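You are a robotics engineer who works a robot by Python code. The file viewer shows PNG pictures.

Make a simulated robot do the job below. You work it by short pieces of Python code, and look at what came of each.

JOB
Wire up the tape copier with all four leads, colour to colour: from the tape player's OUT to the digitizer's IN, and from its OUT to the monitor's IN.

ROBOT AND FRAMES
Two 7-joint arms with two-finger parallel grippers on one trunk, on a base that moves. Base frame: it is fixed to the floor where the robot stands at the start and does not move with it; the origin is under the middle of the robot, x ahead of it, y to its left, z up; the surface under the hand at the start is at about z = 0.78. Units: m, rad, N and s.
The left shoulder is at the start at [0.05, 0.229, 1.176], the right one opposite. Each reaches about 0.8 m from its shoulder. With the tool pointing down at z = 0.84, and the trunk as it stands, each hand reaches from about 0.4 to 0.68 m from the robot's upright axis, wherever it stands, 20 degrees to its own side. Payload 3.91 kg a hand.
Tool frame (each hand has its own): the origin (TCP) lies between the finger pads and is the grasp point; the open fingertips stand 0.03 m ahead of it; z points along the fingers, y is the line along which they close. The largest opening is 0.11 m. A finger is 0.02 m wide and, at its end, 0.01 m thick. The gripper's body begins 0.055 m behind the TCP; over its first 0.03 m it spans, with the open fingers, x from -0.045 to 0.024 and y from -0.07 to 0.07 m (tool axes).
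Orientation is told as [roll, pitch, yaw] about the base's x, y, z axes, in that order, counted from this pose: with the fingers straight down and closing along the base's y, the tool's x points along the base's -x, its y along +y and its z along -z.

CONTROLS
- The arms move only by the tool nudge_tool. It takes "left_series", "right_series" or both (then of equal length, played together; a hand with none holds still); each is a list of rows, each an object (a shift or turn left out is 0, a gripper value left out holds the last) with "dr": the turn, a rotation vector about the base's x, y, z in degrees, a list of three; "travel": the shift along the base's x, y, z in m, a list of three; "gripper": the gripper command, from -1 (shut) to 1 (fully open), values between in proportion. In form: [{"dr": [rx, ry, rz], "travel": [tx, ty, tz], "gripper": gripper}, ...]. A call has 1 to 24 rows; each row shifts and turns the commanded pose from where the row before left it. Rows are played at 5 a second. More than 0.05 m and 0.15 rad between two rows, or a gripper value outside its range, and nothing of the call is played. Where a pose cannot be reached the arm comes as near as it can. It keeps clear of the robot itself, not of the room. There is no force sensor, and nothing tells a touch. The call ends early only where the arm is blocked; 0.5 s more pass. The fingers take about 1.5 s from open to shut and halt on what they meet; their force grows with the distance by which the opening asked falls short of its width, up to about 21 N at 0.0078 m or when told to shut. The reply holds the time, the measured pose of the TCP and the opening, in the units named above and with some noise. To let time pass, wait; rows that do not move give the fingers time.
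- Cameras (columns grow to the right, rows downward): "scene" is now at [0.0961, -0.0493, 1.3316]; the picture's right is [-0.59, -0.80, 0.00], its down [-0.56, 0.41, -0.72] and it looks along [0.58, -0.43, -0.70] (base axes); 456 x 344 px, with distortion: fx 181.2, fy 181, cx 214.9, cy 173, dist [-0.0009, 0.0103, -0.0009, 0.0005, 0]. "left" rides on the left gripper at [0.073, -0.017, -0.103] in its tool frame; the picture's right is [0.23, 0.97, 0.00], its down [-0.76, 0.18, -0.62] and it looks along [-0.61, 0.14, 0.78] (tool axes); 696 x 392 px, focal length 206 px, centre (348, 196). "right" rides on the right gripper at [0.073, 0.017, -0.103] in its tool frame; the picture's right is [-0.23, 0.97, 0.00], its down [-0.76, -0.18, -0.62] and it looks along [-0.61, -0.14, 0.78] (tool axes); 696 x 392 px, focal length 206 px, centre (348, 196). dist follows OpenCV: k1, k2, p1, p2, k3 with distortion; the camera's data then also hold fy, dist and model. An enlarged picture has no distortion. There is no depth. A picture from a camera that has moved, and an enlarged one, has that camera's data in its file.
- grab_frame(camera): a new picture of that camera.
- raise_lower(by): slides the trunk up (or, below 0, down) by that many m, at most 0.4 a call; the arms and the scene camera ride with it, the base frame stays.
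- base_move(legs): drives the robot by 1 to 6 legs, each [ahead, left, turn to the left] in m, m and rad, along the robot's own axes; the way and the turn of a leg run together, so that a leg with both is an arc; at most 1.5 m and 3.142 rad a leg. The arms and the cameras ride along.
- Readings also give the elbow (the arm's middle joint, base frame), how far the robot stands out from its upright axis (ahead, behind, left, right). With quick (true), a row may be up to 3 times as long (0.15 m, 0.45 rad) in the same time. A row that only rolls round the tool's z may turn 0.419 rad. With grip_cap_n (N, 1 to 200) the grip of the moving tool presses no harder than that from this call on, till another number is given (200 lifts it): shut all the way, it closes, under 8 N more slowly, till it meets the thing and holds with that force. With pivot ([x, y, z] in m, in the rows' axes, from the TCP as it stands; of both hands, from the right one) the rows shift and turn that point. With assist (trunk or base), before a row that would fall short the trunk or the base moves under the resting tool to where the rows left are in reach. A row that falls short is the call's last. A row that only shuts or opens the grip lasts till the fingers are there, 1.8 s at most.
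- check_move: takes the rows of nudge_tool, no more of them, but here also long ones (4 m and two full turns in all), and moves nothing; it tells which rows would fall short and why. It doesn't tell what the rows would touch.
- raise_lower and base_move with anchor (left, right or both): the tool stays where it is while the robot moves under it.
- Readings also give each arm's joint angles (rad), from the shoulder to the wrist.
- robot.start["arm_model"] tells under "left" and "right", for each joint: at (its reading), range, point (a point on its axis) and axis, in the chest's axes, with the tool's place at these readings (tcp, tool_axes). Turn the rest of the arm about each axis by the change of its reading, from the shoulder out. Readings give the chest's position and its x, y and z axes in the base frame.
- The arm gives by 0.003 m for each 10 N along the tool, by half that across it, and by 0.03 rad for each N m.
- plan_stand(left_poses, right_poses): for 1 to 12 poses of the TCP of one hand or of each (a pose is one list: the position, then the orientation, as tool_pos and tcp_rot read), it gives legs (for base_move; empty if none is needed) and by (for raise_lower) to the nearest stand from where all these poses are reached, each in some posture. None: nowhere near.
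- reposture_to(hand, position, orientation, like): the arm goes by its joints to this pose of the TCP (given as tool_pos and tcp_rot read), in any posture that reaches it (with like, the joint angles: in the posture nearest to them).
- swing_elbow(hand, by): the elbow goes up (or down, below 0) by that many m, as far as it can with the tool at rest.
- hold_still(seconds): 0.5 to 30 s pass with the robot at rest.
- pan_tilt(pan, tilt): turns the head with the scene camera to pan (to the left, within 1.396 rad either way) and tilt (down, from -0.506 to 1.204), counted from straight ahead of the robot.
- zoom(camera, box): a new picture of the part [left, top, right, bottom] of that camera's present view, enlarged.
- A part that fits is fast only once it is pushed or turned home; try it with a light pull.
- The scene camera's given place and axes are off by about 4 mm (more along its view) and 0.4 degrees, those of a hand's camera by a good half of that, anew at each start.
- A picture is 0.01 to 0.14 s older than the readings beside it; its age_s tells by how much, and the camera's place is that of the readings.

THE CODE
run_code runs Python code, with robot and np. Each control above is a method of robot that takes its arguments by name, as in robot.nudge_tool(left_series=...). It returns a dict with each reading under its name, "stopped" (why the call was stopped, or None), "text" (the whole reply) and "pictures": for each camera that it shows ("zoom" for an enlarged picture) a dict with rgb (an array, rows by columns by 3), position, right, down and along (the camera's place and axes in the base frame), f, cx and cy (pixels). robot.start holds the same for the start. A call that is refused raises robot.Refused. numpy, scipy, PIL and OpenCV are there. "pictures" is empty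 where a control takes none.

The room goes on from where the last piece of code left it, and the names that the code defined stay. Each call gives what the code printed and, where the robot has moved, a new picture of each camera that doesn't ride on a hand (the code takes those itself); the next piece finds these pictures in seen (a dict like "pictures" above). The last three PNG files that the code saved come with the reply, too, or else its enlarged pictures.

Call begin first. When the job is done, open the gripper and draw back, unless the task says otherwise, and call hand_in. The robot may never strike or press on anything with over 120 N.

Request:
begin()

```text
The code runs in /workdir/runs/start0.
clock: 0.0
left_tool_pos: [0.3507, -0.0336, 1.0595]
left_tcp_rot: [0.003, -0.002, 0.001]
left_width: 0.11
left_joint angles: [1.721, 0.187, -1.484, 1.822, -1.4, 1.644, -1.492]
left_elbow: [0.3557, 0.2651, 1.2251]
right_tool_pos: [0.3118, -0.3652, 1.1102]
right_tcp_rot: [0.001, -0.001, 0.001]
right_width: 0.11
right_joint angles: [1.14, 1.445, -0.644, 2.166, -1.319, 2.011, -2.389]
right_elbow: [0.1029, -0.5344, 1.1689]
trunk travel left (down, up): [-0.396, 0.107]
robot x, y, heading: [0.0007, 0.0015, 0.002]
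stands out: [0.413, 0.295, 0.317, 0.601]
chest position: [0.0004, -0.0003, 1.177]
chest axes: [[1.0, 0.0, 0.0], [0.0, 1.0, 0.0], [0.0, 0.0, 1.0]]
head pan, tilt: [-0.635, 0.768]
at 0 s; pictures: scene
```

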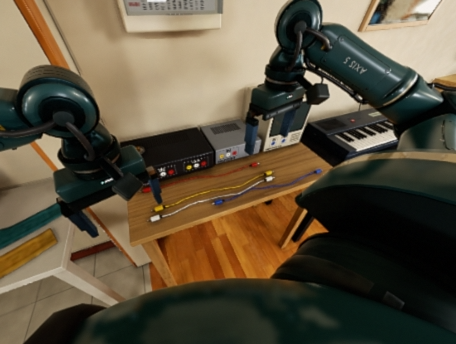

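```python
from PIL import Image
import json
def save(p,name):
    Image.fromarray(np.asarray(p['rgb']).astype(np.uint8)).save(name)
print({k:v for k,v in robot.start.items() if k not in('pictures','text')})
r=robot.zoom(camera='scene',box=[130,110,340,240])
print(r['text'])
p=r['pictures']['zoom'];print({k:(v if k!='rgb' else v.shape) for k,v in p.items()})
save(p,'z.png')
for c in ['left','right']:
    r=robot.grab_frame(camera=c); p=r['pictures'][c]; save(p,c+'.png'); print({k:(v if k!='rgb' else v.shape) for k,v in p.items()})
```

```text
{'stopped': None, 'clock': 0.0, 'left_tool_pos': [0.3507, -0.0336, 1.0595], 'left_tcp_rot': [0.003, -0.002, 0.001], 'left_width': 0.11, 'left_joint angles': [1.721, 0.187, -1.484, 1.822, -1.4, 1.644, -1.492], 'left_elbow': [0.3557, 0.2651, 1.2251], 'right_tool_pos': [0.3118, -0.3652, 1.1102], 'right_tcp_rot': [0.001, -0.001, 0.001], 'right_width': 0.11, 'right_joint angles': [1.14, 1.445, -0.644, 2.166, -1.319, 2.011, -2.389], 'right_elbow': [0.1029, -0.5344, 1.1689], 'trunk travel left (down, up)': [-0.396, 0.107], 'robot x, y, heading': [0.0007, 0.0015, 0.002], 'stands out': [0.413, 0.295, 0.317, 0.601], 'chest position': [0.0004, -0.0003, 1.177], 'chest axes': [[1.0, 0.0, 0.0], [0.0, 1.0, 0.0], [0.0, 0.0, 1.0]], 'head pan, tilt': [-0.635, 0.768], 'arm_model': {'left': {'at': [1.72107, 0.18588, -1.48353, 1.82265, -1.39958, 1.64445, -1.49191], 'range': [[-1.15192, 2.96706], [-0.40143, 2.56563], [-2.56563, 2.56563], [0.03491, 2.51327], [-2.86234, 2.86234], [-2.00713, 2.00713], [-3.00197, 3.00197]], 'point': [[0.05, 0.1646, 0.0], [0.05, 0.229, 0.0], [0.1404, 0.2462, 0.0137], [0.3546, 0.2667, 0.0479], [0.3667, 0.17, 0.0584], [0.3507, -0.0328, 0.0733], [0.3508, -0.0328, 0.0183]], 'axis': [[0.0, -1.0, 0.0], [-0.1497, 0.0, 0.9887], [-0.9717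, -0.1849, -0.1471], [0.1651, -0.0857, -0.9826], [0.0785, 0.9942, -0.0735], [0.9969, -0.0786, 0.0009], [-0.0009, 0.0, 1.0]], 'slides': [False, False, False, False, False, False, False], 'tcp': [0.3509, -0.0328, -0.1167], 'tool_axes': [[-1.0, -0.0001, -0.0009], [-0.0001, 1.0, 0.0], [0.0009, 0.0, -1.0]]}, 'right': {'at': [1.14057, 1.44583, -0.64403, 2.16648, -1.31947, 2.00992, -2.38901], 'range': [[-1.15192, 2.96706], [-0.40143, 2.56563], [-2.56563, 2.56563], [0.03491, 2.51327], [-2.86234, 2.86234], [-2.00713, 2.00713], [-3.00197, 3.00197]], 'point': [[0.05, -0.1646, 0.0], [0.05, -0.229, 0.0], [0.0605, -0.3213, -0.0048], [0.1026, -0.5351, -0.0065], [0.1777, -0.4913, 0.0388], [0.3125, -0.3651, 0.1255], [0.3125, -0.3651, 0.0705]], 'axis': [[0.0, -1.0, 0.0], [-0.4171, 0.0, -0.9089], [0.1133, -0.9922, -0.052], [-0.4708, -0.0997, 0.8766], [0.6607, 0.6186, 0.4252], [-0.6834, 0.73, -0.0003], [0.0002, -0.0002, -1.0]], 'slides': [False, False, False, False, False, False, False], 'tcp': [0.3125, -0.3651, -0.0645], 'tool_axes': [[-1.0, 0.0001, -0.0002], [0.0001, 1.0, -0.0002], [0.0002, -0.0002, -1.0]]}}}
2.17 times; it has an f, cx and cy of its own
{'position': array([ 0.0961, -0.0493,  1.3316]), 'right': array([-0.5935, -0.8048,  0.    ]), 'down': array([-0.5595,  0.4126, -0.7189]), 'along': array([ 0.5786, -0.4267, -0.6951]), 'f': 393.9, 'cx': 184.5, 'cy': 168.8, 'age_s': 0.015, 'rgb': (347, 456, 3)}
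{'position': array([ 0.2777, -0.0512,  1.1607]), 'right': array([-2.287e-01,  9.735e-01,  9.000e-04]), 'down': array([0.7607, 0.1781, 0.6242]), 'along': array([ 0.6074,  0.1435, -0.7813]), 'f': 206.2, 'cx': 348.0, 'cy': 196.0, 'age_s': 0.04, 'rgb': (392, 696, 3)}
{'position': array([ 0.2376, -0.3476,  1.2133]), 'right': array([ 2.266e-01,  9.740e-01, -3.000e-04]), 'down': array([ 0.7624, -0.1772,  0.6224]), 'along': array([ 0.6061, -0.1414, -0.7827]), 'f': 206.2, 'cx': 348.0, 'cy': 196.0, 'age_s': 0.038, 'rgb': (392, 696, 3)}
at 0 s; pictures: z.png, left.png, right.png
```

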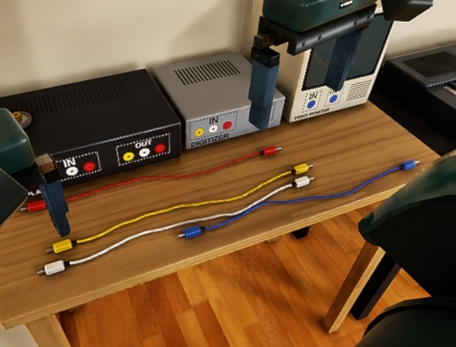

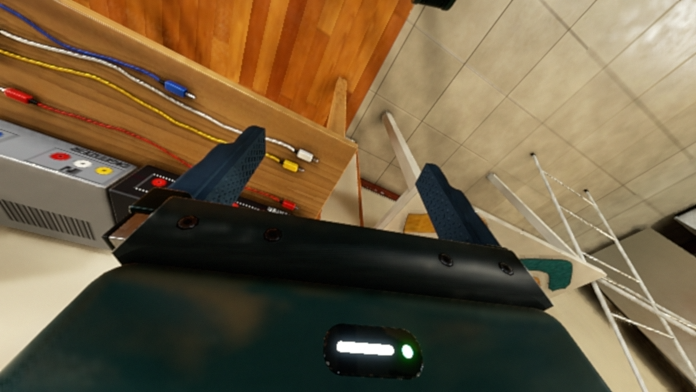

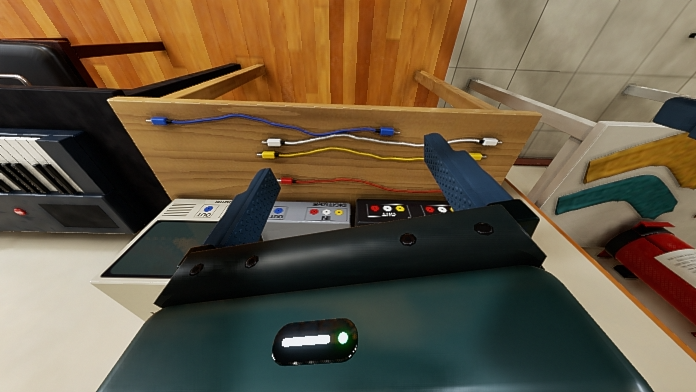

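```python
import cv2, time
from scipy.spatial.transform import Rotation as Rot
np.set_printoptions(precision=4,suppress=True,linewidth=160)
def ray(p,u,v):
    if 'dist' in p and p['dist'] is not None and np.any(np.array(p['dist'])!=0):
        K=np.array([[p['f'],0,p['cx']],[0,p.get('fy',p['f']),p['cy']],[0,0,1]])
        x,y=cv2.undistortPoints(np.array([[[u,v]]],float),K,np.array(p['dist'],float))[0,0]
    else:
        x=(u-p['cx'])/p['f'];y=(v-p['cy'])/p['f']
    d=np.array(p['along'])+x*np.array(p['right'])+y*np.array(p['down'])
    return np.array(p['position'],float),d/np.linalg.norm(d)
def onz(p,u,v,z):
    o,d=ray(p,u,v); return o+d*(z-o[2])/d[2]
def proj(p,X):
    d=np.array(X)-p['position']; z=d@p['along']
    return np.array([p['cx']+p['f']*(d@p['right'])/z,p['cy']+p['f']*(d@p['down'])/z])
def tri(rays):
    A=np.zeros((3,3));b=np.zeros(3)
    for o,d in rays:
        M=np.eye(3)-np.outer(d,d);A+=M;b+=M@o
    X=np.linalg.solve(A,b)
    return X,[float(np.linalg.norm(np.cross(X-o,d))) for o,d in rays]
P={}
def zoom(cam,box,name,scale=1):
    p=robot.zoom(camera=cam,box=[int(b) for b in box])['pictures']['zoom'];P[name]=p
    im=Image.fromarray(np.asarray(p['rgb']).astype(np.uint8))
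    im.save(name+'.png');return p
def grab(cam,name):
    p=robot.grab_frame(camera=cam)['pictures'][cam];P[name]=p;save(p,name+'.png');return p
pr=grab('right','r0')
for n,(u,v) in dict(c1=(108,98),c2=(541,112),blue1=(158,121),blue2=(387,132),w1=(273,142),w2=(490,142),y1=(269,155),y2=(476,156),r1=(286,181)).items():
    print(n,onz(pr,u,v,0.78))
zoom('right',[130,100,360,230],'a');zoom('right',[330,100,560,230],'b');zoom('scene',[150,120,290,200],'c')
```

```text
c1 [ 0.2296 -0.8262  0.78  ]
c2 [0.4498 0.0046 0.78  ]
blue1 [ 0.2891 -0.7661  0.78  ]
blue2 [ 0.4207 -0.3042  0.78  ]
w1 [ 0.3861 -0.5535  0.78  ]
w2 [ 0.4953 -0.0839  0.78  ]
y1 [ 0.4134 -0.5768  0.78  ]
y2 [ 0.5248 -0.109   0.78  ]
r1 [ 0.4901 -0.5681  0.78  ]
at 0 s; pictures: a.png, b.png, c.png
```

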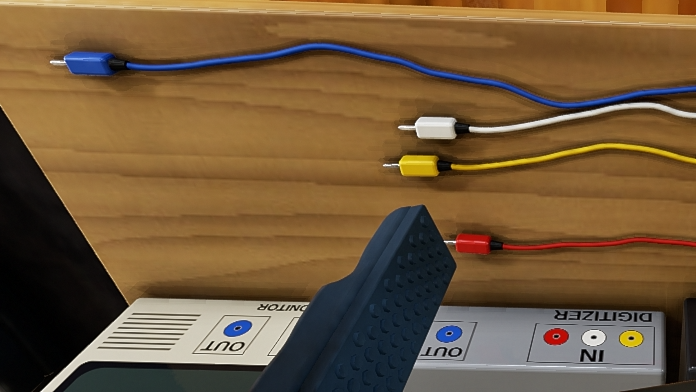

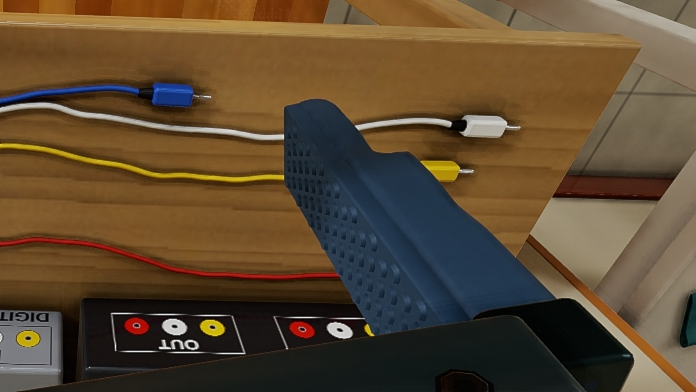

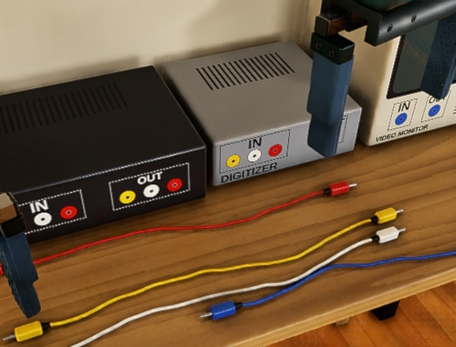

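```python
for i,(pan,tilt) in enumerate([(-1.39,0.9),(0.0,1.1),(1.2,0.9)]):
    robot.pan_tilt(pan=pan,tilt=tilt)
    grab('scene','s%d'%i)
r=robot.pan_tilt(pan=-0.5,tilt=0.77)
print(r['text'])
print(P['s0'].keys())
```

```text
clock: 7.4
left_tool_pos: [0.3507, -0.0336, 1.0595]
left_tcp_rot: [0.003, -0.002, 0.001]
left_width: 0.11
left_joint angles: [1.721, 0.187, -1.484, 1.822, -1.4, 1.644, -1.492]
left_elbow: [0.3557, 0.2651, 1.2251]
right_tool_pos: [0.3119, -0.3652, 1.1102]
right_tcp_rot: [0.001, -0.001, 0.001]
right_width: 0.11
right_joint angles: [1.14, 1.445, -0.644, 2.166, -1.319, 2.011, -2.389]
right_elbow: [0.1029, -0.5344, 1.1689]
trunk travel left (down, up): [-0.396, 0.107]
robot x, y, heading: [0.0007, 0.0015, 0.002]
stands out: [0.413, 0.295, 0.317, 0.601]
chest position: [0.0004, -0.0003, 1.177]
chest axes: [[1.0, 0.0, 0.0], [0.0, 1.0, 0.0], [0.0, 0.0, 1.0]]
head pan, tilt: [-0.499, 0.77]
dict_keys(['position', 'right', 'down', 'along', 'f', 'cx', 'cy', 'fy', 'dist', 'model', 'age_s', 'rgb'])
at 7 s; pictures: scene, s0.png, s1.png, s2.png
```

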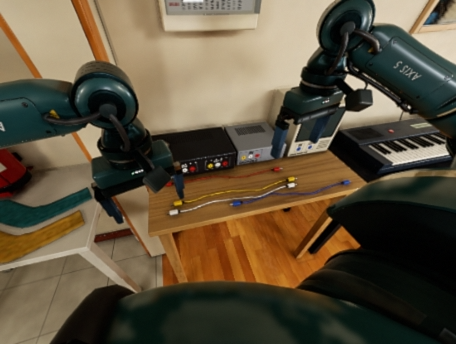

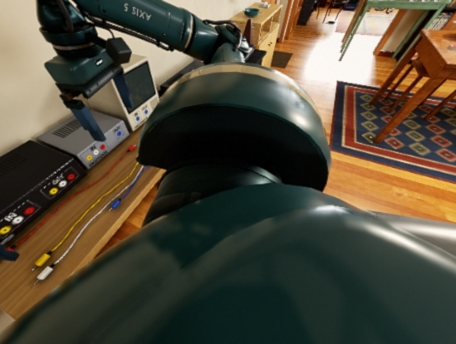

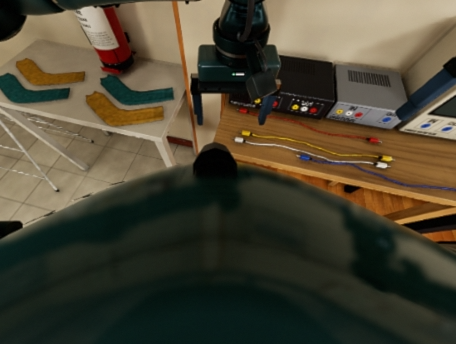

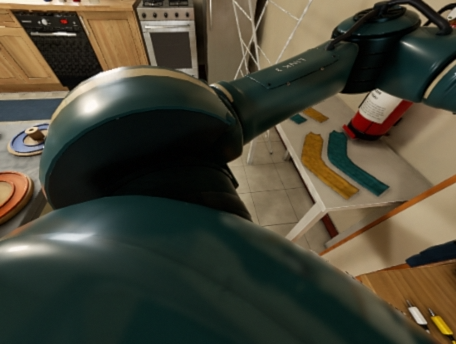

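```python
r=robot.base_move(legs=[[0,0,-0.26],[0.03,-0.28,0]])
print(r['text'])
r=robot.pan_tilt(pan=0,tilt=0.75)
grab('left','l1');grab('right','r1')
```

```text
clock: 11.5
left_tool_pos: [0.2875, -0.4021, 1.0595]
left_tcp_rot: [-0.002, -0.002, -0.257]
left_width: 0.11
left_joint angles: [1.721, 0.185, -1.484, 1.822, -1.4, 1.644, -1.492]
left_elbow: [0.3689, -0.1129, 1.2241]
right_tool_pos: [0.1658, -0.7134, 1.1107]
right_tcp_rot: [0.0, -0.001, -0.26]
right_width: 0.11
right_joint angles: [1.14, 1.447, -0.644, 2.166, -1.319, 2.011, -2.389]
right_elbow: [-0.0821, -0.8253, 1.1684]
trunk travel left (down, up): [-0.396, 0.107]
robot x, y, heading: [-0.0421, -0.2803, -0.26]
stands out: [0.413, 0.295, 0.317, 0.601]
chest position: [-0.043, -0.2816, 1.1758]
chest axes: [[0.9667, -0.256, 0.0002], [0.256, 0.9667, -0.0003], [-0.0001, 0.0003, 1.0]]
head pan, tilt: [-0.499, 0.77]
at 13 s; pictures: scene, l1.png, r1.png
```

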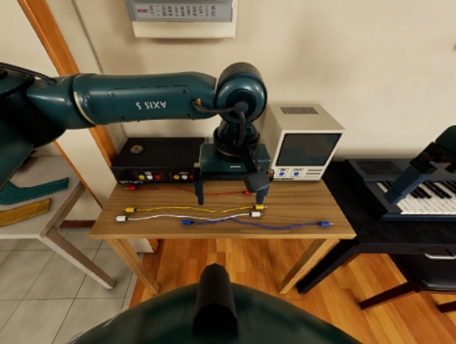

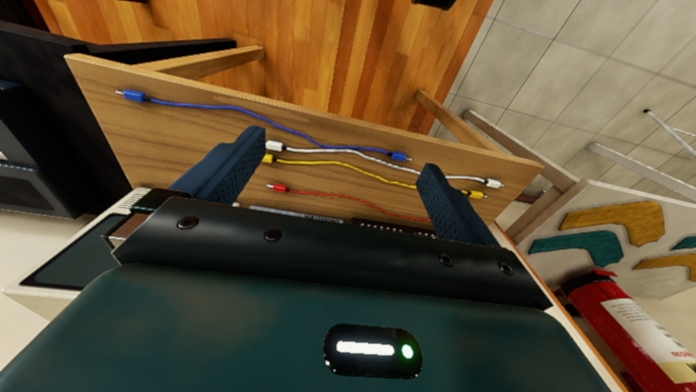

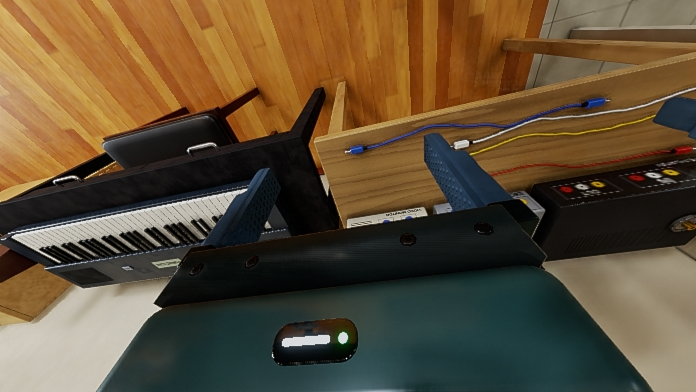

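```python
H=-0.26
RT=Rot.from_euler('z',H).as_matrix()
def T2B(x): return RT@np.array(x,float)
def B2T(x): return RT.T@np.array(x,float)
R0=np.diag([-1.,1,-1])
def Rtool(yaw,tilt,roll=0):  # degrees, table frame ; tilt forward
    return RT@Rot.from_euler('xyz',[roll,-tilt,yaw],degrees=True).as_matrix()@R0
def rpy2R(r): return Rot.from_euler('xyz',r).as_matrix()@R0
def R2rpy(R): return Rot.from_matrix(R@R0.T).as_euler('xyz')
S={}
def upd(r):
    for k,v in r.items():
        if k not in('pictures',): S[k]=v
    return r
def pose(h): return np.array(S[h+'_tool_pos']),rpy2R(S[h+'_tcp_rot'])
def show(h):
    p,R=pose(h); e=Rot.from_matrix(RT.T@R@R0.T).as_euler('xyz',degrees=True)
    print(h,'T pos',B2T(p),'roll %.1f tilt %.1f yaw %.1f'%(e[0],-e[1],e[2]),'w',S[h+'_width'],'j',S[h+'_joint angles'],'stopped',S.get('stopped'))
def rows_to(p0,Ra,p1,Rb,step=0.04,astep=0.13,grip=None,n=None):
    d=p1-p0; rv=Rot.from_matrix(Rb@Ra.T).as_rotvec()
    if n is None: n=int(max(1,np.ceil(np.linalg.norm(d)/step),np.ceil(np.linalg.norm(rv)/astep)))
    rows=[dict(travel=(d/n).tolist(),dr=np.degrees(rv/n).tolist()) for i in range(n)]
    if grip is not None:
        for r in rows: r['gripper']=grip
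    return rows
def play(h,rows,**kw):
    for i in range(0,len(rows),24):
        r=upd(robot.nudge_tool(**{h+'_series':rows[i:i+24]},**kw))
        if r['stopped']:
            print('STOPPED',r['stopped']);print(r['text']);return r
    return r
def goto(h,pT,R,step=0.04,astep=0.13,grip=None,**kw):
    p0,Ra=pose(h)
    r=play(h,rows_to(p0,Ra,T2B(pT),R,step,astep,grip),**kw); show(h); return r
def check(h,poses):
    p0,Ra=pose(h);rows=[]
    for pT,R in poses:
        rows+=rows_to(p0,Ra,T2B(pT),R,n=1);p0,Ra=T2B(pT),R
    r=robot.check_move(**{h+'_series':rows});print(r['text']);return r
r=upd(robot.hold_still(seconds=0.5));show('left');show('right');print(B2T(S['chest position']))
r=robot.grab_frame(camera='right');print(r.keys())
check('right',[([0.5,-0.5,0.95],Rtool(0,35))])
check('left',[([0.45,-0.05,1.05],Rtool(0,0)),([0.5,-0.1,0.95],Rtool(0,35))])
```

```text
left T pos [ 0.3814 -0.3151  1.0594] roll -0.1 tilt 0.1 yaw 0.2 w 0.11 j [1.721, 0.187, -1.484, 1.822, -1.4, 1.644, -1.492] stopped None
right T pos [ 0.3439 -0.6473  1.1106] roll 0.0 tilt 0.1 yaw 0.1 w 0.11 j [1.14, 1.445, -0.644, 2.166, -1.319, 2.011, -2.389] stopped None
[ 0.031  -0.2837  1.1758]
dict_keys(['stopped', 'text', 'taken', 'pictures'])
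every row is in reach
every row is in reach
at 13 s; pictures: scene
```

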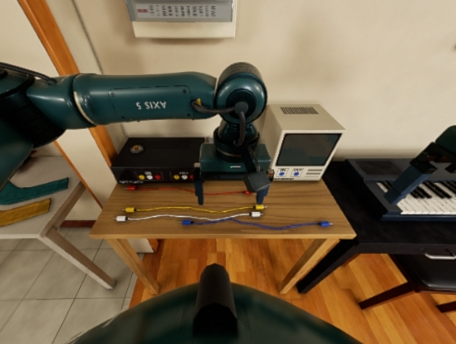

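```python
goto('left',[0.42,0.05,1.05],Rtool(0,10))
goto('right',[0.5,-0.48,0.95],Rtool(0,30))
grab('right','r2');grab('left','l2')
```

```text
left T pos [0.4192 0.0508 1.0501] roll 0.0 tilt 9.5 yaw -0.4 w 0.11 j [1.688, 1.36, -1.478, 2.129, -1.557, 1.611, -2.381] stopped None
right T pos [ 0.5002 -0.4788  0.9484] roll -0.3 tilt 30.0 yaw -0.0 w 0.11 j [0.922, 0.852, -1.03, 2.124, -2.382, 1.557, -2.073] stopped None
at 18 s; pictures: scene, r2.png, l2.png
```

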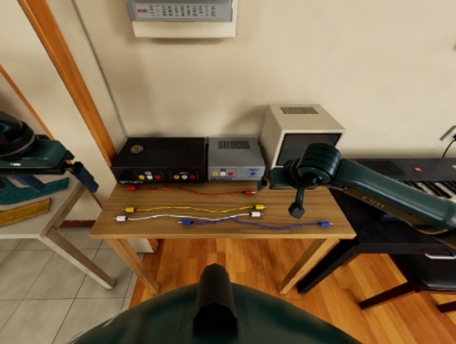

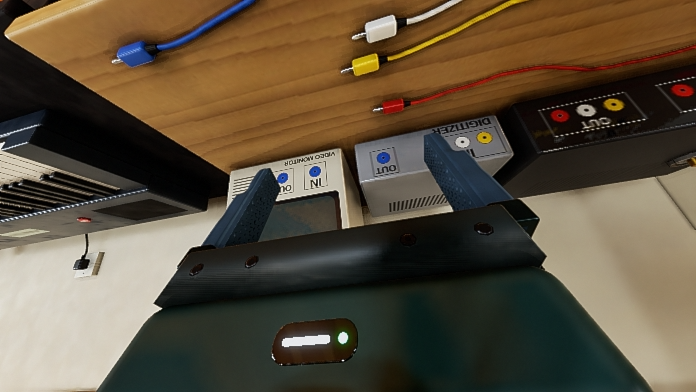

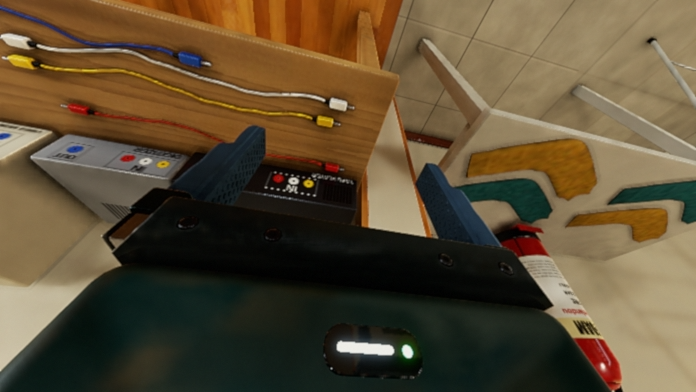

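```python
zoom('right',[250,90,520,240],'v0')
goto('right',[0.54,-0.33,0.92],Rtool(0,30))
grab('right','r3');zoom('right',[250,70,520,220],'v1')
```

```text
right T pos [ 0.5395 -0.3298  0.9218] roll 0.1 tilt 29.9 yaw 0.1 w 0.11 j [1.007, 0.358, -1.185, 1.772, -2.557, 1.623, -1.97] stopped None
at 19 s; pictures: scene, v0.png, r3.png, v1.png
```

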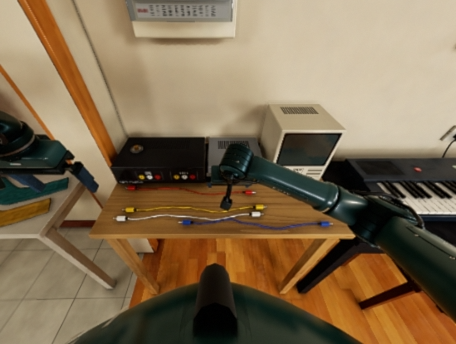

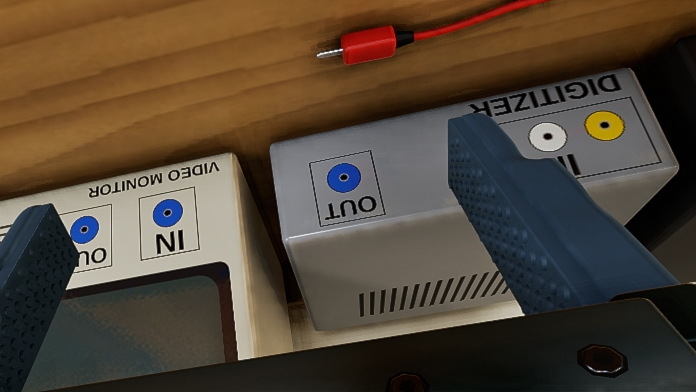

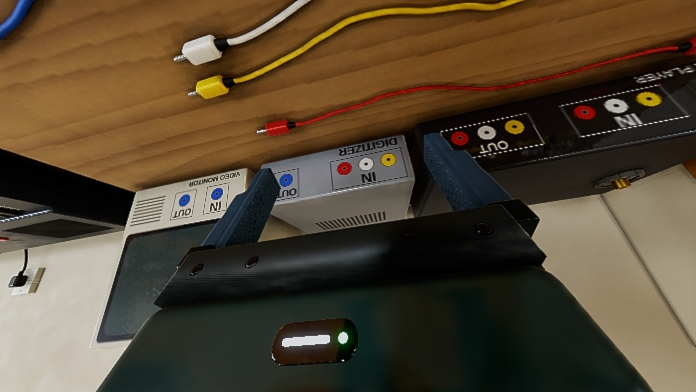

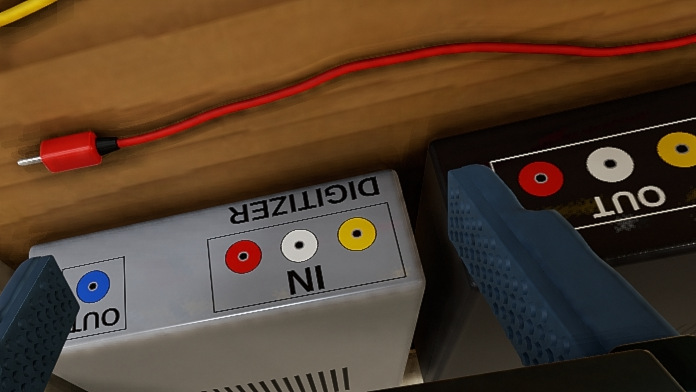

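```python
def triT(obs,pr=True):
    X,e=tri([ray(P[n],u,v) for n,u,v in obs]); X=B2T(X)
    if pr: print(X,np.round(np.array(e)*1000,1))
    return X
print('dig OUT');triT([('v0',344,177),('v1',93,286)])
print('dig W');triT([('v0',547.5,137),('v1',299,245)])
print('dig Y');triT([('v0',604.5,125),('v1',357,234)])
print('mon IN');triT([('v0',168,213),('r3',217.5,193.5)])
print('red tip');triT([('v0',317,56),('v1',18,163)])
print('red rear');triT([('v0',414,37),('v1',118,144)])
goto('right',[0.54,-0.18,0.92],Rtool(0,30))
grab('right','r4');zoom('right',[250,70,520,220],'v2')
```

```text
dig OUT
[ 0.6841 -0.4411  0.8247] [0.3 0.3]
dig W
[ 0.6847 -0.3188  0.825 ] [0.2 0.2]
dig Y
[ 0.6848 -0.2867  0.825 ] [0.6 0.6]
mon IN
[ 0.6852 -0.5585  0.8241] [0.2 0.2]
red tip
[ 0.616  -0.4467  0.7875] [0. 0.]
red rear
[ 0.6182 -0.395   0.7883] [0.2 0.2]
right T pos [ 0.5403 -0.1811  0.9206] roll 0.1 tilt 29.9 yaw 0.1 w 0.11 j [1.164, -0.072, -1.374, 1.354, -2.525, 1.567, -1.815] stopped None
at 20 s; pictures: scene, r4.png, v2.png
```

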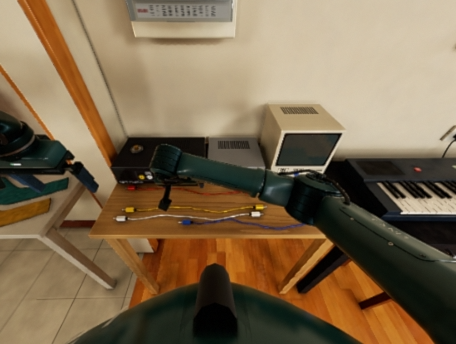

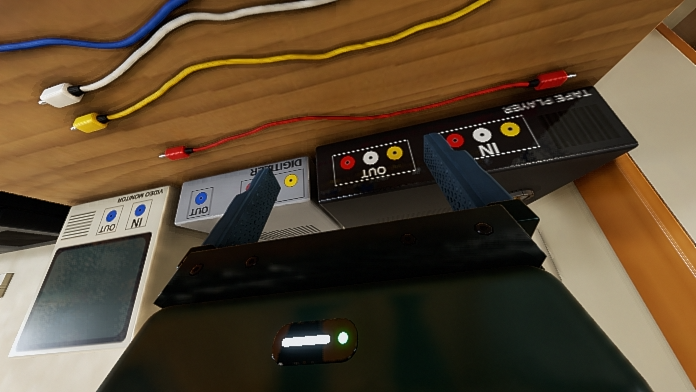

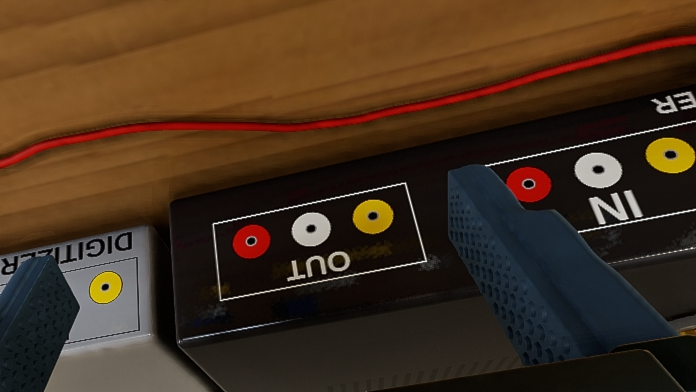

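```python
def hole(n,u,v,r=5):
    a=np.asarray(P[n]['rgb']).astype(float).max(2)
    for it in range(3):
        yy,xx=np.mgrid[int(round(v))-r:int(round(v))+r+1,int(round(u))-r:int(round(u))+r+1]
        w=np.clip(70-a[yy,xx],0,None)*((xx-u)**2+(yy-v)**2<=r*r)
        u,v=(w*xx).sum()/w.sum(),(w*yy).sum()/w.sum()
    return (n,u,v)
J={}
J['pR']=triT([hole('v1',540.5,178),hole('v2',251,241)])
J['pW']=triT([hole('v1',610,164),hole('v2',311,229)])
J['pY']=triT([hole('v1',681,149),hole('v2',373,216)])
J['dY']=triT([hole('v0',604.5,125),hole('v1',357,234),hole('v2',105,287,4)])
J['dW']=triT([hole('v0',547.5,137),hole('v1',299,245)])
J['dB']=triT([hole('v0',344,177,4),hole('v1',93,286,4),('r4',201,198)])
J['mB']=triT([hole('v0',168,213,4),('r3',217.5,193.5),('r4',139,210)])
o,d=ray(P['v1'],*hole('v1',243,256)[1:]);o=B2T(o);d=B2T(d);J['dR']=o+d*(0.6847-o[0])/d[0];print(J['dR'])
print('red L tip');triT([('r4',577,75),('l2',344,169.5)])
zoom('right',[505,55,605,111],'p1');zoom('right',[25,70,125,140],'p2')
```

```text
[ 0.6661 -0.1961  0.8249] [0.9 0.9]
[ 0.6657 -0.1643  0.825 ] [0.9 0.9]
[ 0.6651 -0.1327  0.8254] [0.9 0.9]
[ 0.6843 -0.2869  0.8243] [0.1 0.9 1. ]
[ 0.6843 -0.3189  0.8247] [0.4 0.4]
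[ 0.685  -0.4416  0.8235] [0.3 0.8 1. ]
[ 0.6839 -0.5585  0.8237] [0.7 1.  1.5]
[ 0.6847 -0.3509  0.8248]
red L tip
[0.6383 0.0784 0.7867] [2.9 2.9]
at 20 s; pictures: p1.png, p2.png
```

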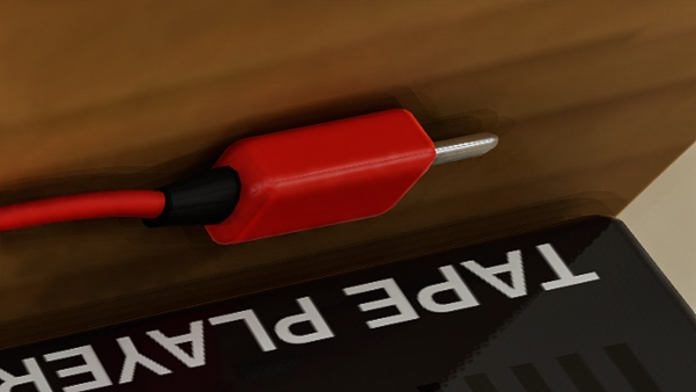

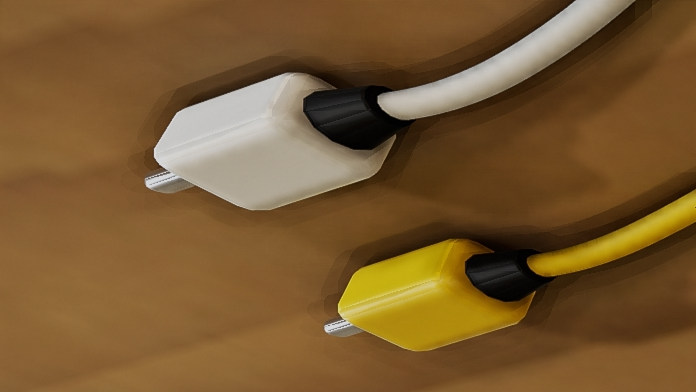

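```python
def onu(n,u,v,U):
    o,d=ray(P[n],u,v);o=B2T(o);d=B2T(d);return o+d*(U-o[0])/d[0]
def onzT(n,u,v,z=0.788): return B2T(onz(P[n],u,v,z))
print('player top',onu('v2',180,343,0.6655),'bottom',onu('v2',171,201,0.6655))
print('dig top',onu('v1',424,300,0.6847),'bottom',onu('v1',397,171,0.6847),onu('v0',285,237,0.6847))
print('player left',onu('r4',594,86,0.665),onu('r4',637,141,0.665))
print('mon',onu('r4',168,187,0.685),onu('r4',129,345,0.685),onu('r4',9,356,0.685))
print('redL tip',onzT('p1',498,141),'rear',onzT('p1',163,207))
print('white R tip',onzT('p2',146,183),onzT('p2',390,105))
print('yel R tip',onzT('p2',325,329),onzT('p2',535,264))
for n,pts in dict(wL=[(355,107),(325,102)],yL=[(340,125),(309,119)],bL=[(212,64),(172,55)],rL=[(344,169.5),(318,165)]).items():
    print(n,[onzT('l2',*q) for q in pts])
print('bR',onzT('r2',111,62),onzT('r2',160,46))
print('a: bR',onzT('a',50,62),onzT('a',128,65))
print('b: bL',onzT('b',211,97),onzT('b',138,92),'wL',onzT('b',521,127),onzT('b',451,125))
for h,poses in [('right',[([0.5,-0.1,0.95],Rtool(90,25)),([0.5,0.03,0.81],Rtool(90,25))]),('right',[([0.5,-0.35,0.95],Rtool(-90,25)),([0.52,-0.42,0.81],Rtool(-90,25))]),
   ('left',[([0.5,0.03,0.95],Rtool(90,25)),([0.5,0.03,0.81],Rtool(90,25))]),('left',[([0.5,-0.0,0.95],Rtool(-90,25)),([0.52,-0.0,0.81],Rtool(-90,25))])]:
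    print(h);check(h,poses)
```

```text
player top [ 0.6655 -0.2383  0.874 ] bottom [ 0.6655 -0.238   0.7884]
dig top [ 0.6847 -0.2613  0.8711] bottom [ 0.6847 -0.2575  0.791 ] [ 0.6847 -0.4837  0.8578]
player left [0.665  0.1133 0.7895] [0.665  0.1133 0.8704]
mon [ 0.685  -0.5127  0.7883] [ 0.685  -0.515   1.0163] [ 0.685  -0.7255  1.0161]
redL tip [0.6411 0.078  0.788 ] rear [0.6385 0.0272 0.788 ]
white R tip [ 0.5144 -0.4535  0.788 ] [ 0.5143 -0.4026  0.788 ]
yel R tip [ 0.5452 -0.4718  0.788 ] [ 0.5443 -0.4208  0.788 ]
wL [array([0.4895, 0.0679, 0.788 ]), array([0.4933, 0.0161, 0.788 ])]
yL [array([0.5289, 0.0491, 0.788 ]), array([ 0.5309, -0.0081,  0.788 ])]
bL [array([ 0.4767, -0.1604,  0.788 ]), array([ 0.478 , -0.2167,  0.788 ])]
rL [array([0.6334, 0.0785, 0.788 ]), array([0.6351, 0.02  , 0.788 ])]
bR [ 0.4764 -0.6832  0.788 ] [ 0.4765 -0.6288  0.788 ]
a: bR [ 0.4733 -0.6824  0.788 ] [ 0.4737 -0.6306  0.788 ]
b: bL [ 0.4812 -0.1608  0.788 ] [ 0.4793 -0.2124  0.788 ] wL [0.4963 0.0674 0.788 ] [0.4963 0.0161 0.788 ]
right
right hand would fall short: row 1, 2 (row 1: joint 7 at its end (1 is at the shoulder); short by 0.021 m and 0.332 rad; no clear posture reaches the last pose from here; it does with the base 0.071 m ahead and 0.071 to the left; with assist the robot looks for a place from which the rows are in reach)
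right
every row is in reach
left
every row is in reach
left
left hand would fall short: row 1, 2 (row 1: joint 7 at its end (1 is at the shoulder); short by 0.089 m and 0.995 rad; another posture of the arm reaches the last pose; with assist the robot looks for a place from which the rows are in reach)
at 20 s; pictures: scene
```

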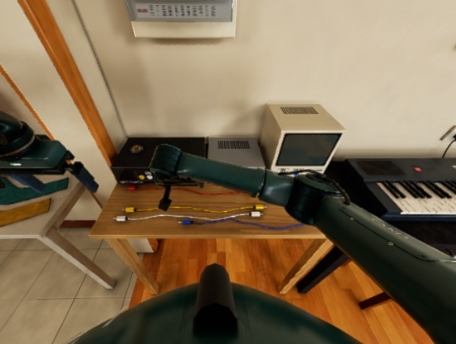

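```python
from scipy import ndimage as ndi
from scipy.optimize import least_squares
def zraw(cam,box): return robot.zoom(camera=cam,box=[int(b) for b in box])['pictures']['zoom']
def boxat(c,w=116,h=66,W=696,Hh=392):
    l=int(np.clip(c[0]-w/2,0,W-w));t=int(np.clip(c[1]-h/2,0,Hh-h));return [l,t,l+w,t+h]
def findhole(p,XT):
    c=proj(p,T2B(XT)); a=np.asarray(p['rgb']).astype(float).max(2)
    dist=np.linalg.norm(T2B(XT)-p['position']); s=p['f']/((T2B(XT)-p['position'])@p['along'])
    g=ndi.gaussian_filter(a,0.0012*s)-ndi.gaussian_filter(a,0.004*s)
    yy,xx=np.mgrid[:a.shape[0],:a.shape[1]]
    m=(xx-c[0])**2+(yy-c[1])**2<(0.0065*s)**2
    if not m.any(): return None
    i=np.argmin(np.where(m,g,1e9));v,u=np.unravel_index(i,a.shape)
    if g[v,u]>-20: return None
    ring=((xx-u)**2+(yy-v)**2<(0.007*s)**2)&((xx-u)**2+(yy-v)**2>(0.005*s)**2)
    hi=np.median(a[ring]);lo=a[v,u]
    if hi<lo+50: return None
    lab,n=ndi.label(a<lo+0.35*(hi-lo))
    if lab[v,u]==0: return None
    mm=lab==lab[v,u]
    if mm.sum()>np.pi*(0.004*s)**2: return None
    return np.array([xx[mm].mean(),yy[mm].mean()]),np.sqrt(mm.sum()/np.pi)/s,c
OBS={'left':[],'right':[]}
def survey(cam,keys):
    p0=robot.grab_frame(camera=cam)['pictures'][cam]
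    for k in keys:
        c=proj(p0,T2B(J[k]))
        if not(20<c[0]<676 and 15<c[1]<225): continue
        p=zraw(cam,boxat(c));f=findhole(p,J[k])
        if f is None: continue
        OBS[cam].append((k,{q:v for q,v in p.items() if q!='rgb'},f[0]))
        print(k,np.round(f[0]-f[2],1),'r %.4f'%f[1],end=' | ')
    print()
keys=list(J)
survey('right',keys)
for pT,R in [([0.56,-0.28,0.90],Rtool(20,25)),([0.58,-0.30,0.90],Rtool(-35,25)),([0.58,-0.40,0.88],Rtool(0,15)),([0.57,-0.47,0.87],Rtool(0,38)),([0.56,-0.52,0.90],Rtool(30,25)),([0.56,-0.42,0.90],Rtool(-40,25))]:
    goto('right',pT,R);survey('right',keys)
grab('right','r5')
```

```text
pR [-0.2 -3.3] r 0.0020 | pW [-0.3 -3.1] r 0.0021 | pY [-0.2 -3.3] r 0.0021 | dY [-0.4 -3. ] r 0.0021 | dB [-1.  -3.1] r 0.0019 | mB [ 1.7 -3.4] r 0.0019 | 
right T pos [ 0.5588 -0.281   0.8991] roll 0.1 tilt 25.5 yaw 19.9 w 0.11 j [1.155, 0.29, -1.363, 1.553, -2.309, 1.351, -2.257] stopped None
pR [-0.5  4.3] r 0.0020 | pW [-1.3  4.5] r 0.0020 | dY [1.6 3.8] r 0.0021 | dW [2.7 1.4] r 0.0021 | dB [2.9 3.5] r 0.0022 | mB [5.5 3.8] r 0.0023 | 
right T pos [ 0.58   -0.3014  0.9004] roll 0.1 tilt 24.8 yaw -35.0 w 0.11 j [1.178, 0.082, -1.337, 1.265, -2.433, 1.695, -1.445] stopped None
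pR [-15.8   0.6] r 0.0023 | pW [-20.5   2.4] r 0.0025 | dY [-9.5 -0.1] r 0.0020 | dW [-8.5 -2.8] r 0.0020 | dB [-7.3  0.5] r 0.0017 | dR [-8.4 -3.9] r 0.0018 | 
right T pos [ 0.5817 -0.3985  0.8798] roll 0.2 tilt 15.1 yaw -0.1 w 0.11 j [1.155, 0.468, -1.323, 1.475, -2.157, 1.433, -2.168] stopped None
pR [-8.1 -4.8] r 0.0022 | pW [-8.8 -4.6] r 0.0022 | pY [-11.1  -4.2] r 0.0022 | dW [-7.8 -6.7] r 0.0021 | dB [-10.   -3.8] r 0.0020 | dR [-8.  -8.4] r 0.0021 | 
right T pos [ 0.57   -0.4705  0.8694] roll -0.5 tilt 37.9 yaw 0.2 w 0.11 j [1.021, 0.777, -1.379, 1.82, -2.606, 1.173, -1.957] stopped None
pR [-4.3 -4.1] r 0.0024 | dY [-0.5 -3. ] r 0.0023 | dW [-1.1 -5.8] r 0.0023 | dB [-1. -2.] r 0.0022 | mB [-4.7 -1.6] r 0.0021 | 
right T pos [ 0.5606 -0.5186  0.9026] roll 0.1 tilt 25.0 yaw 29.9 w 0.11 j [1.19, 0.955, -1.391, 1.735, -1.929, 1.052, -2.852] stopped None
pW [-5.7  1.4] r 0.0018 | pY [-7.2  1.3] r 0.0017 | dW [-2.9 -1.2] r 0.0019 | dB [-0.8 -0.7] r 0.0019 | mB [-6.1 -1.6] r 0.0021 | dR [-1.8 -3. ] r 0.0019 | 
right T pos [ 0.5584 -0.4201  0.8955] roll -0.2 tilt 25.2 yaw -40.3 w 0.11 j [1.173, 0.449, -1.377, 1.6, -2.356, 1.698, -1.358] stopped None
dY [-22.8   4.7] r 0.0027 | dW [-19.8   0.4] r 0.0025 | dB [-12.9   3.4] r 0.0020 | mB [-9.9  4.5] r 0.0017 | dR [-17.8  -2. ] r 0.0023 |
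at 30 s; pictures: scene, r5.png
```

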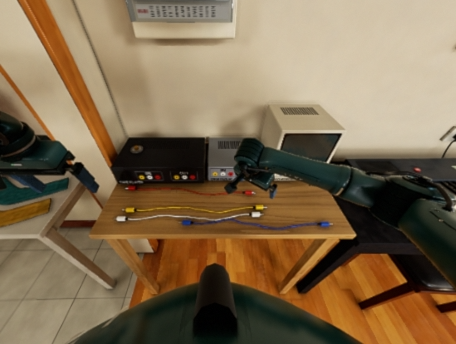

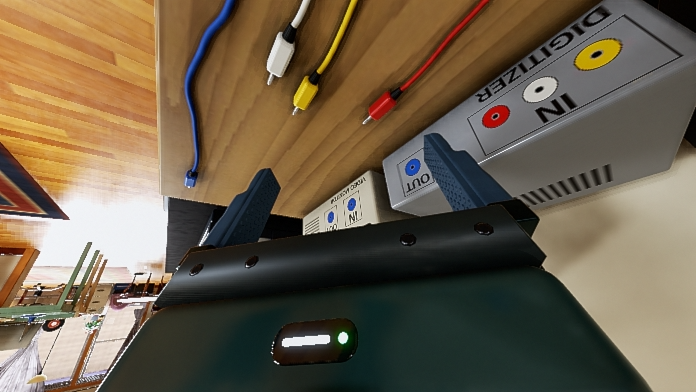

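```python
goto('right',[0.48,-0.62,0.98],Rtool(-20,20))
goto('left',[0.50,-0.05,0.96],Rtool(0,20))
for pT,R in [([0.55,-0.12,0.90],Rtool(0,25)),([0.56,-0.16,0.90],Rtool(-25,25)),([0.57,-0.22,0.90],Rtool(35,25)),([0.58,-0.30,0.88],Rtool(0,15)),([0.56,-0.33,0.88],Rtool(0,36)),([0.55,-0.38,0.90],Rtool(35,25))]:
    goto('left',pT,R);survey('left',keys)
def corr(p,c):
    q=dict(p);A=np.array([p['right'],p['down'],p['along']]).T
    U,_,Vt=np.linalg.svd(A);A=U@Vt
    q['position']=np.array(p['position'])+A@c[:3]
    A2=A@Rot.from_rotvec(c[3:6]).as_matrix()
    q['right'],q['down'],q['along']=A2.T;return q
def ba():
    x0=np.concatenate([np.concatenate([J[k] for k in keys]),np.zeros(12)])
    def res(x):
        out=[]
        for i,cam in enumerate(['left','right']):
            c=x[24+6*i:30+6*i]
            for k,p,uv in OBS[cam]:
                j=keys.index(k);X=T2B(x[3*j:3*j+3]);q=corr(p,c)
                o,d=ray(q,*uv);out+=list(np.cross(X-o,d)/0.0004)
            out+=list(c[:3]/0.0025)+list(c[3:]/0.004)
        return np.array(out)
    s=least_squares(res,x0,x_scale=0.001,loss='soft_l1');return s.x,res(s.x)
x,rr=ba();print('rms mm',np.sqrt(np.mean(rr**2))*0.4,np.abs(rr).max()*.4)
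for j,k in enumerate(keys):print(k,x[3*j:3*j+3])
print(x[24:30],x[30:36])
```

```text
right T pos [ 0.479  -0.6209  0.9823] roll 0.3 tilt 19.9 yaw -19.7 w 0.11 j [1.185, 1.241, -1.18, 2.059, -1.981, 1.496, -2.009] stopped None
left T pos [ 0.5022 -0.0499  0.9628] roll 0.2 tilt 19.7 yaw 0.1 w 0.11 j [1.484, 0.991, -1.581, 2.014, -1.955, 1.346, -2.07] stopped None
left T pos [ 0.5501 -0.12    0.8959] roll -0.2 tilt 25.2 yaw 0.5 w 0.11 j [1.354, 0.719, -1.639, 1.81, -2.199, 1.229, -1.918] stopped None
pR [ -8.9 -18. ] r 0.0021 | pW [ -4.6 -17.6] r 0.0021 | pY [  0.  -17.5] r 0.0021 | dY [-21.6 -17.1] r 0.0022 | dW [-24.6 -19.4] r 0.0022 | dB [  6.7 -25. ] r 0.0020 | dR [-30.2 -21.5] r 0.0022 | 
left T pos [ 0.5594 -0.1576  0.9007] roll -0.1 tilt 25.1 yaw -25.5 w 0.11 j [1.381, 0.679, -1.648, 1.731, -2.04, 1.059, -2.416] stopped None
pR [ -0.3 -24.1] r 0.0019 | pW [  3.1 -25.4] r 0.0021 | pY [  7.3 -27.2] r 0.0021 | dY [ -7.  -19.1] r 0.0019 | dW [ -7.6 -20.1] r 0.0019 | dR [ -9.4 -20.6] r 0.0017 | 
left T pos [ 0.5703 -0.2234  0.9   ] roll 0.1 tilt 24.8 yaw 35.1 w 0.11 j [1.342, 0.239, -1.585, 1.424, -2.201, 1.581, -1.314] stopped None
pR [ -4.8 -13.6] r 0.0019 | pW [ -2.2 -11.7] r 0.0018 | pY [ -0.4 -10.9] r 0.0018 | dY [-19.6 -19.8] r 0.0023 | dW [-26.6 -27.2] r 0.0024 | dR [-38.4 -37.2] r 0.0026 | 
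left T pos [ 0.5807 -0.3009  0.8803] roll -0.2 tilt 15.0 yaw 0.0 w 0.11 j [1.33, 0.098, -1.578, 1.194, -2.021, 1.34, -1.993] stopped None
dY [  0.7 -19.6] r 0.0020 | dW [ -2.3 -21.8] r 0.0020 | mB [-49.  -20.5] r 0.0022 | dR [ -5.9 -23.7] r 0.0020 | 
left T pos [ 0.5616 -0.3291  0.8797] roll 0.3 tilt 36.3 yaw -0.2 w 0.11 j [1.328, 0.094, -1.731, 1.457, -2.445, 1.312, -1.585] stopped None
pW [ 10.6 -23.9] r 0.0021 | pY [ 12.6 -24.5] r 0.0021 | dY [ -0.6 -22.1] r 0.0021 | dW [ -3.1 -24.6] r 0.0021 | mB [-37.7 -25. ] r 0.0023 | dR [ -5.8 -26.4] r 0.0021 | 
left T pos [ 0.5472 -0.3797  0.9014] roll -0.1 tilt 24.5 yaw 35.5 w 0.11 j [1.312, -0.25, -1.56, 0.979, -2.232, 1.618, -1.279] stopped None
pR [  2.4 -10.6] r 0.0015 | pW [  3.  -10.2] r 0.0016 | dY [ -1.3 -11. ] r 0.0018 | dW [ -2.7 -13.8] r 0.0019 | dB [-20.9 -19.6] r 0.0023 | dR [ -4.4 -16. ] r 0.0019 | 
rms mm 0.5354918895116763 5.0193847868742205
pR [ 0.665  -0.1938  0.8239]
pW [ 0.665  -0.1619  0.824 ]
pY [ 0.6648 -0.1299  0.824 ]
dY [ 0.6831 -0.285   0.8234]
dW [ 0.6831 -0.317   0.8233]
dB [ 0.6835 -0.4403  0.8225]
mB [ 0.6832 -0.5586  0.822 ]
dR [ 0.6832 -0.3492  0.8231]
[ 0.0025  0.0021  0.0042 -0.0031 -0.0005  0.0069] [ 0.002  -0.0015 -0.0021 -0.0003 -0.0005  0.0007]
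at 42 s; pictures: scene, 166_zoom.png, 167_zoom.png, 168_zoom.png
```

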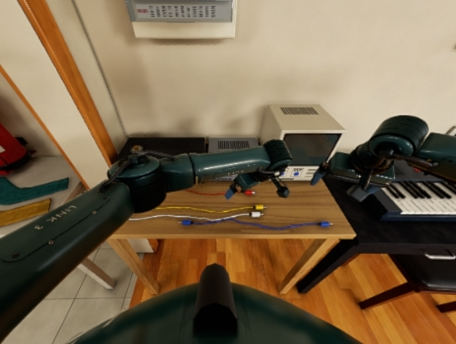

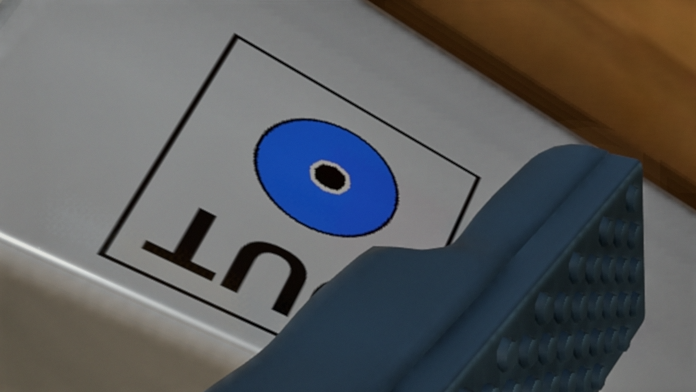

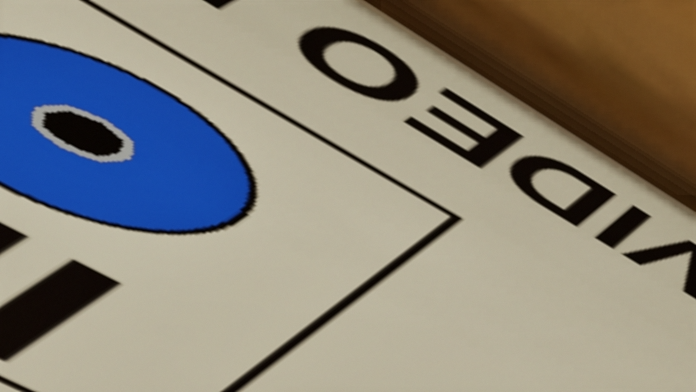

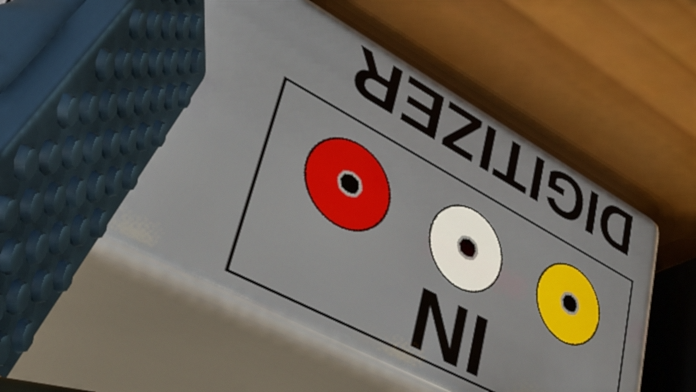

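```python
def resid(x):
    out={}
    for i,cam in enumerate(['left','right']):
        out[cam]=[]
        for k,p,uv in OBS[cam]:
            j=keys.index(k);X=T2B(x[3*j:3*j+3]);o,d=ray(corr(p,x[24+6*i:30+6*i]),*uv)
            e=(o+d*((X-o)@d))-X;out[cam].append(B2T(e))
    return out
e=resid(x)
for cam in e:
    OBS[cam]=[o for o,ee in zip(OBS[cam],e[cam]) if np.linalg.norm(ee)<0.0025]
x,rr=ba();print('rms mm',np.sqrt(np.mean(rr**2))*0.4,np.abs(rr).max()*.4)
for j,k in enumerate(keys):print(k,x[3*j:3*j+3])
print(x[24:30],x[30:36])
e=resid(x)
for cam in e:
    print(cam,[(o[0],np.round(ee*1000,1).tolist()) for o,ee in zip(OBS[cam],e[cam])][::2])
CC={'left':x[24:30].copy(),'right':x[30:36].copy()}
for j,k in enumerate(keys):J[k]=x[3*j:3*j+3].copy()
print(S['chest position'],S['chest axes'],S['robot x, y, heading'])
```

```text
rms mm 0.35989237293689447 1.426581007881178
pR [ 0.6649 -0.1938  0.824 ]
pW [ 0.6649 -0.1619  0.8241]
pY [ 0.6647 -0.1299  0.8242]
dY [ 0.6831 -0.285   0.8234]
dW [ 0.6831 -0.317   0.8234]
dB [ 0.6833 -0.4403  0.8229]
mB [ 0.6833 -0.5586  0.822 ]
dR [ 0.6833 -0.3491  0.8231]
[ 0.002   0.0022  0.0042 -0.0031  0.0011  0.0076] [ 0.002  -0.0015 -0.0022 -0.0004 -0.0004  0.0006]
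left [('pR', [0.0, -0.1, 0.1]), ('pY', [0.1, -0.0, 0.2]), ('dW', [-0.2, -0.3, -0.0]), ('pR', [-0.0, 0.4, -0.2]), ('pY', [-0.1, 0.0, -0.1]), ('dW', [0.1, 0.7, -0.8]), ('pR', [0.4, 0.1, 0.6]), ('pY', [0.2, 0.3, 0.7]), ('dW', [0.3, -0.1, 0.4]), ('dY', [-0.1, 0.2, -0.2]), ('mB', [-0.2, -0.2, 0.0]), ('pW', [0.1, -0.3, -0.3]), ('dY', [-0.0, -0.4, -0.3]), ('mB', [0.1, 0.4, -0.5]), ('pR', [0.1, 0.1, 0.4]), ('dY', [0.1, 0.3, 0.4]), ('dB', [0.2, 0.0, 0.2])]
right [('pR', [-0.4, 0.0, -0.6]), ('pY', [-0.4, -0.1, -0.6]), ('dB', [-0.3, 0.2, -0.9]), ('pR', [0.5, -0.2, 0.6]), ('dY', [0.3, -0.0, 0.6]), ('dB', [0.2, -0.0, 0.4]), ('pR', [0.2, -0.4, 0.1]), ('dY', [0.2, -0.1, 0.3]), ('dB', [0.3, 0.1, 0.2]), ('pR', [-0.4, 0.1, -0.4]), ('pY', [-0.6, 0.3, -0.3]), ('dB', [-0.6, -1.0, -0.4]), ('pR', [-0.4, 0.2, -0.5]), ('dW', [-0.5, 0.8, -0.3]), ('mB', [0.3, 0.6, -0.0]), ('pY', [0.3, -0.1, 0.2]), ('dB', [-0.2, 0.1, -0.3]), ('dR', [-0.1, 0.2, 0.0]), ('dW', [0.3, -0.3, 0.4]), ('mB', [0.2, -0.7, 1.4])]
[-0.0434, -0.2818, 1.1769] [[0.9667, -0.256, 0.0], [0.256, 0.9667, -0.0001], [0.0, 0.0001, 1.0]] [-0.0422, -0.2805, -0.26]
at 42 s; pictures: none, as the robot has not moved
```

```python
def zoom(cam,box,name):
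    p=corr(zraw(cam,box),CC[cam]) if cam in CC else zraw(cam,box)
    P[name]=p;save(p,name+'.png');return p
def grab(cam,name,sv=True):
    p=robot.grab_frame(camera=cam)['pictures'][cam]
    if cam in CC:p=corr(p,CC[cam])
    P[name]=p
    if sv: save(p,name+'.png')
    return p
def zat(cam,XT,name,w=116):
    p=grab(cam,'_t',False);c=proj(p,T2B(XT));return zoom(cam,boxat(c,w,int(round(w*392/696))),name)
def G(w): return w/0.055-1
def tcp4tip(tip,R): return np.array(tip,float)-0.03*B2T(R[:,2])
def tipT(h):
    p,R=pose(h);return B2T(p+0.03*R[:,2])
def gotip(h,tip,R,**kw): return goto(h,tcp4tip(tip,R),R,**kw)
goto('left',[0.52,-0.08,0.96],Rtool(0,20))
R=Rtool(-90,15)
check('right',[(tcp4tip([0.55,-0.45,0.92],R),R),(tcp4tip([0.612,-0.42,0.85],R),R),(tcp4tip([0.615,-0.42,0.783],R),R),(tcp4tip([0.55,-0.42,0.85],R),R),(tcp4tip([0.6,-0.35,0.83],Rtool(0,15)),Rtool(0,15)),(tcp4tip([0.67,-0.35,0.82],Rtool(0,15)),Rtool(0,15))])
gotip('right',[0.55,-0.45,0.92],R,grip=G(0.03))
gotip('right',[0.612,-0.42,0.835],R)
grab('right','g0');zat('right',[0.616,-0.42,0.787],'g1');zat('left',[0.616,-0.42,0.85],'g2',160)
```

```text
left T pos [ 0.52   -0.0804  0.9602] roll -0.1 tilt 20.3 yaw -0.2 w 0.11 j [1.396, 0.88, -1.48, 1.948, -2.002, 1.398, -2.058] stopped None
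every row is in reach
right T pos [ 0.5502 -0.4411  0.9494] roll 0.2 tilt 15.0 yaw -89.7 w 0.0296 j [1.412, 0.452, -1.454, 1.44, -1.871, 1.81, -0.62] stopped None
right T pos [ 0.6127 -0.4132  0.8635] roll -0.2 tilt 14.8 yaw -90.2 w 0.0296 j [1.319, 0.18, -1.522, 0.902, -1.955, 1.599, -0.824] stopped None
at 48 s; pictures: scene, g0.png, g1.png, g2.png
```

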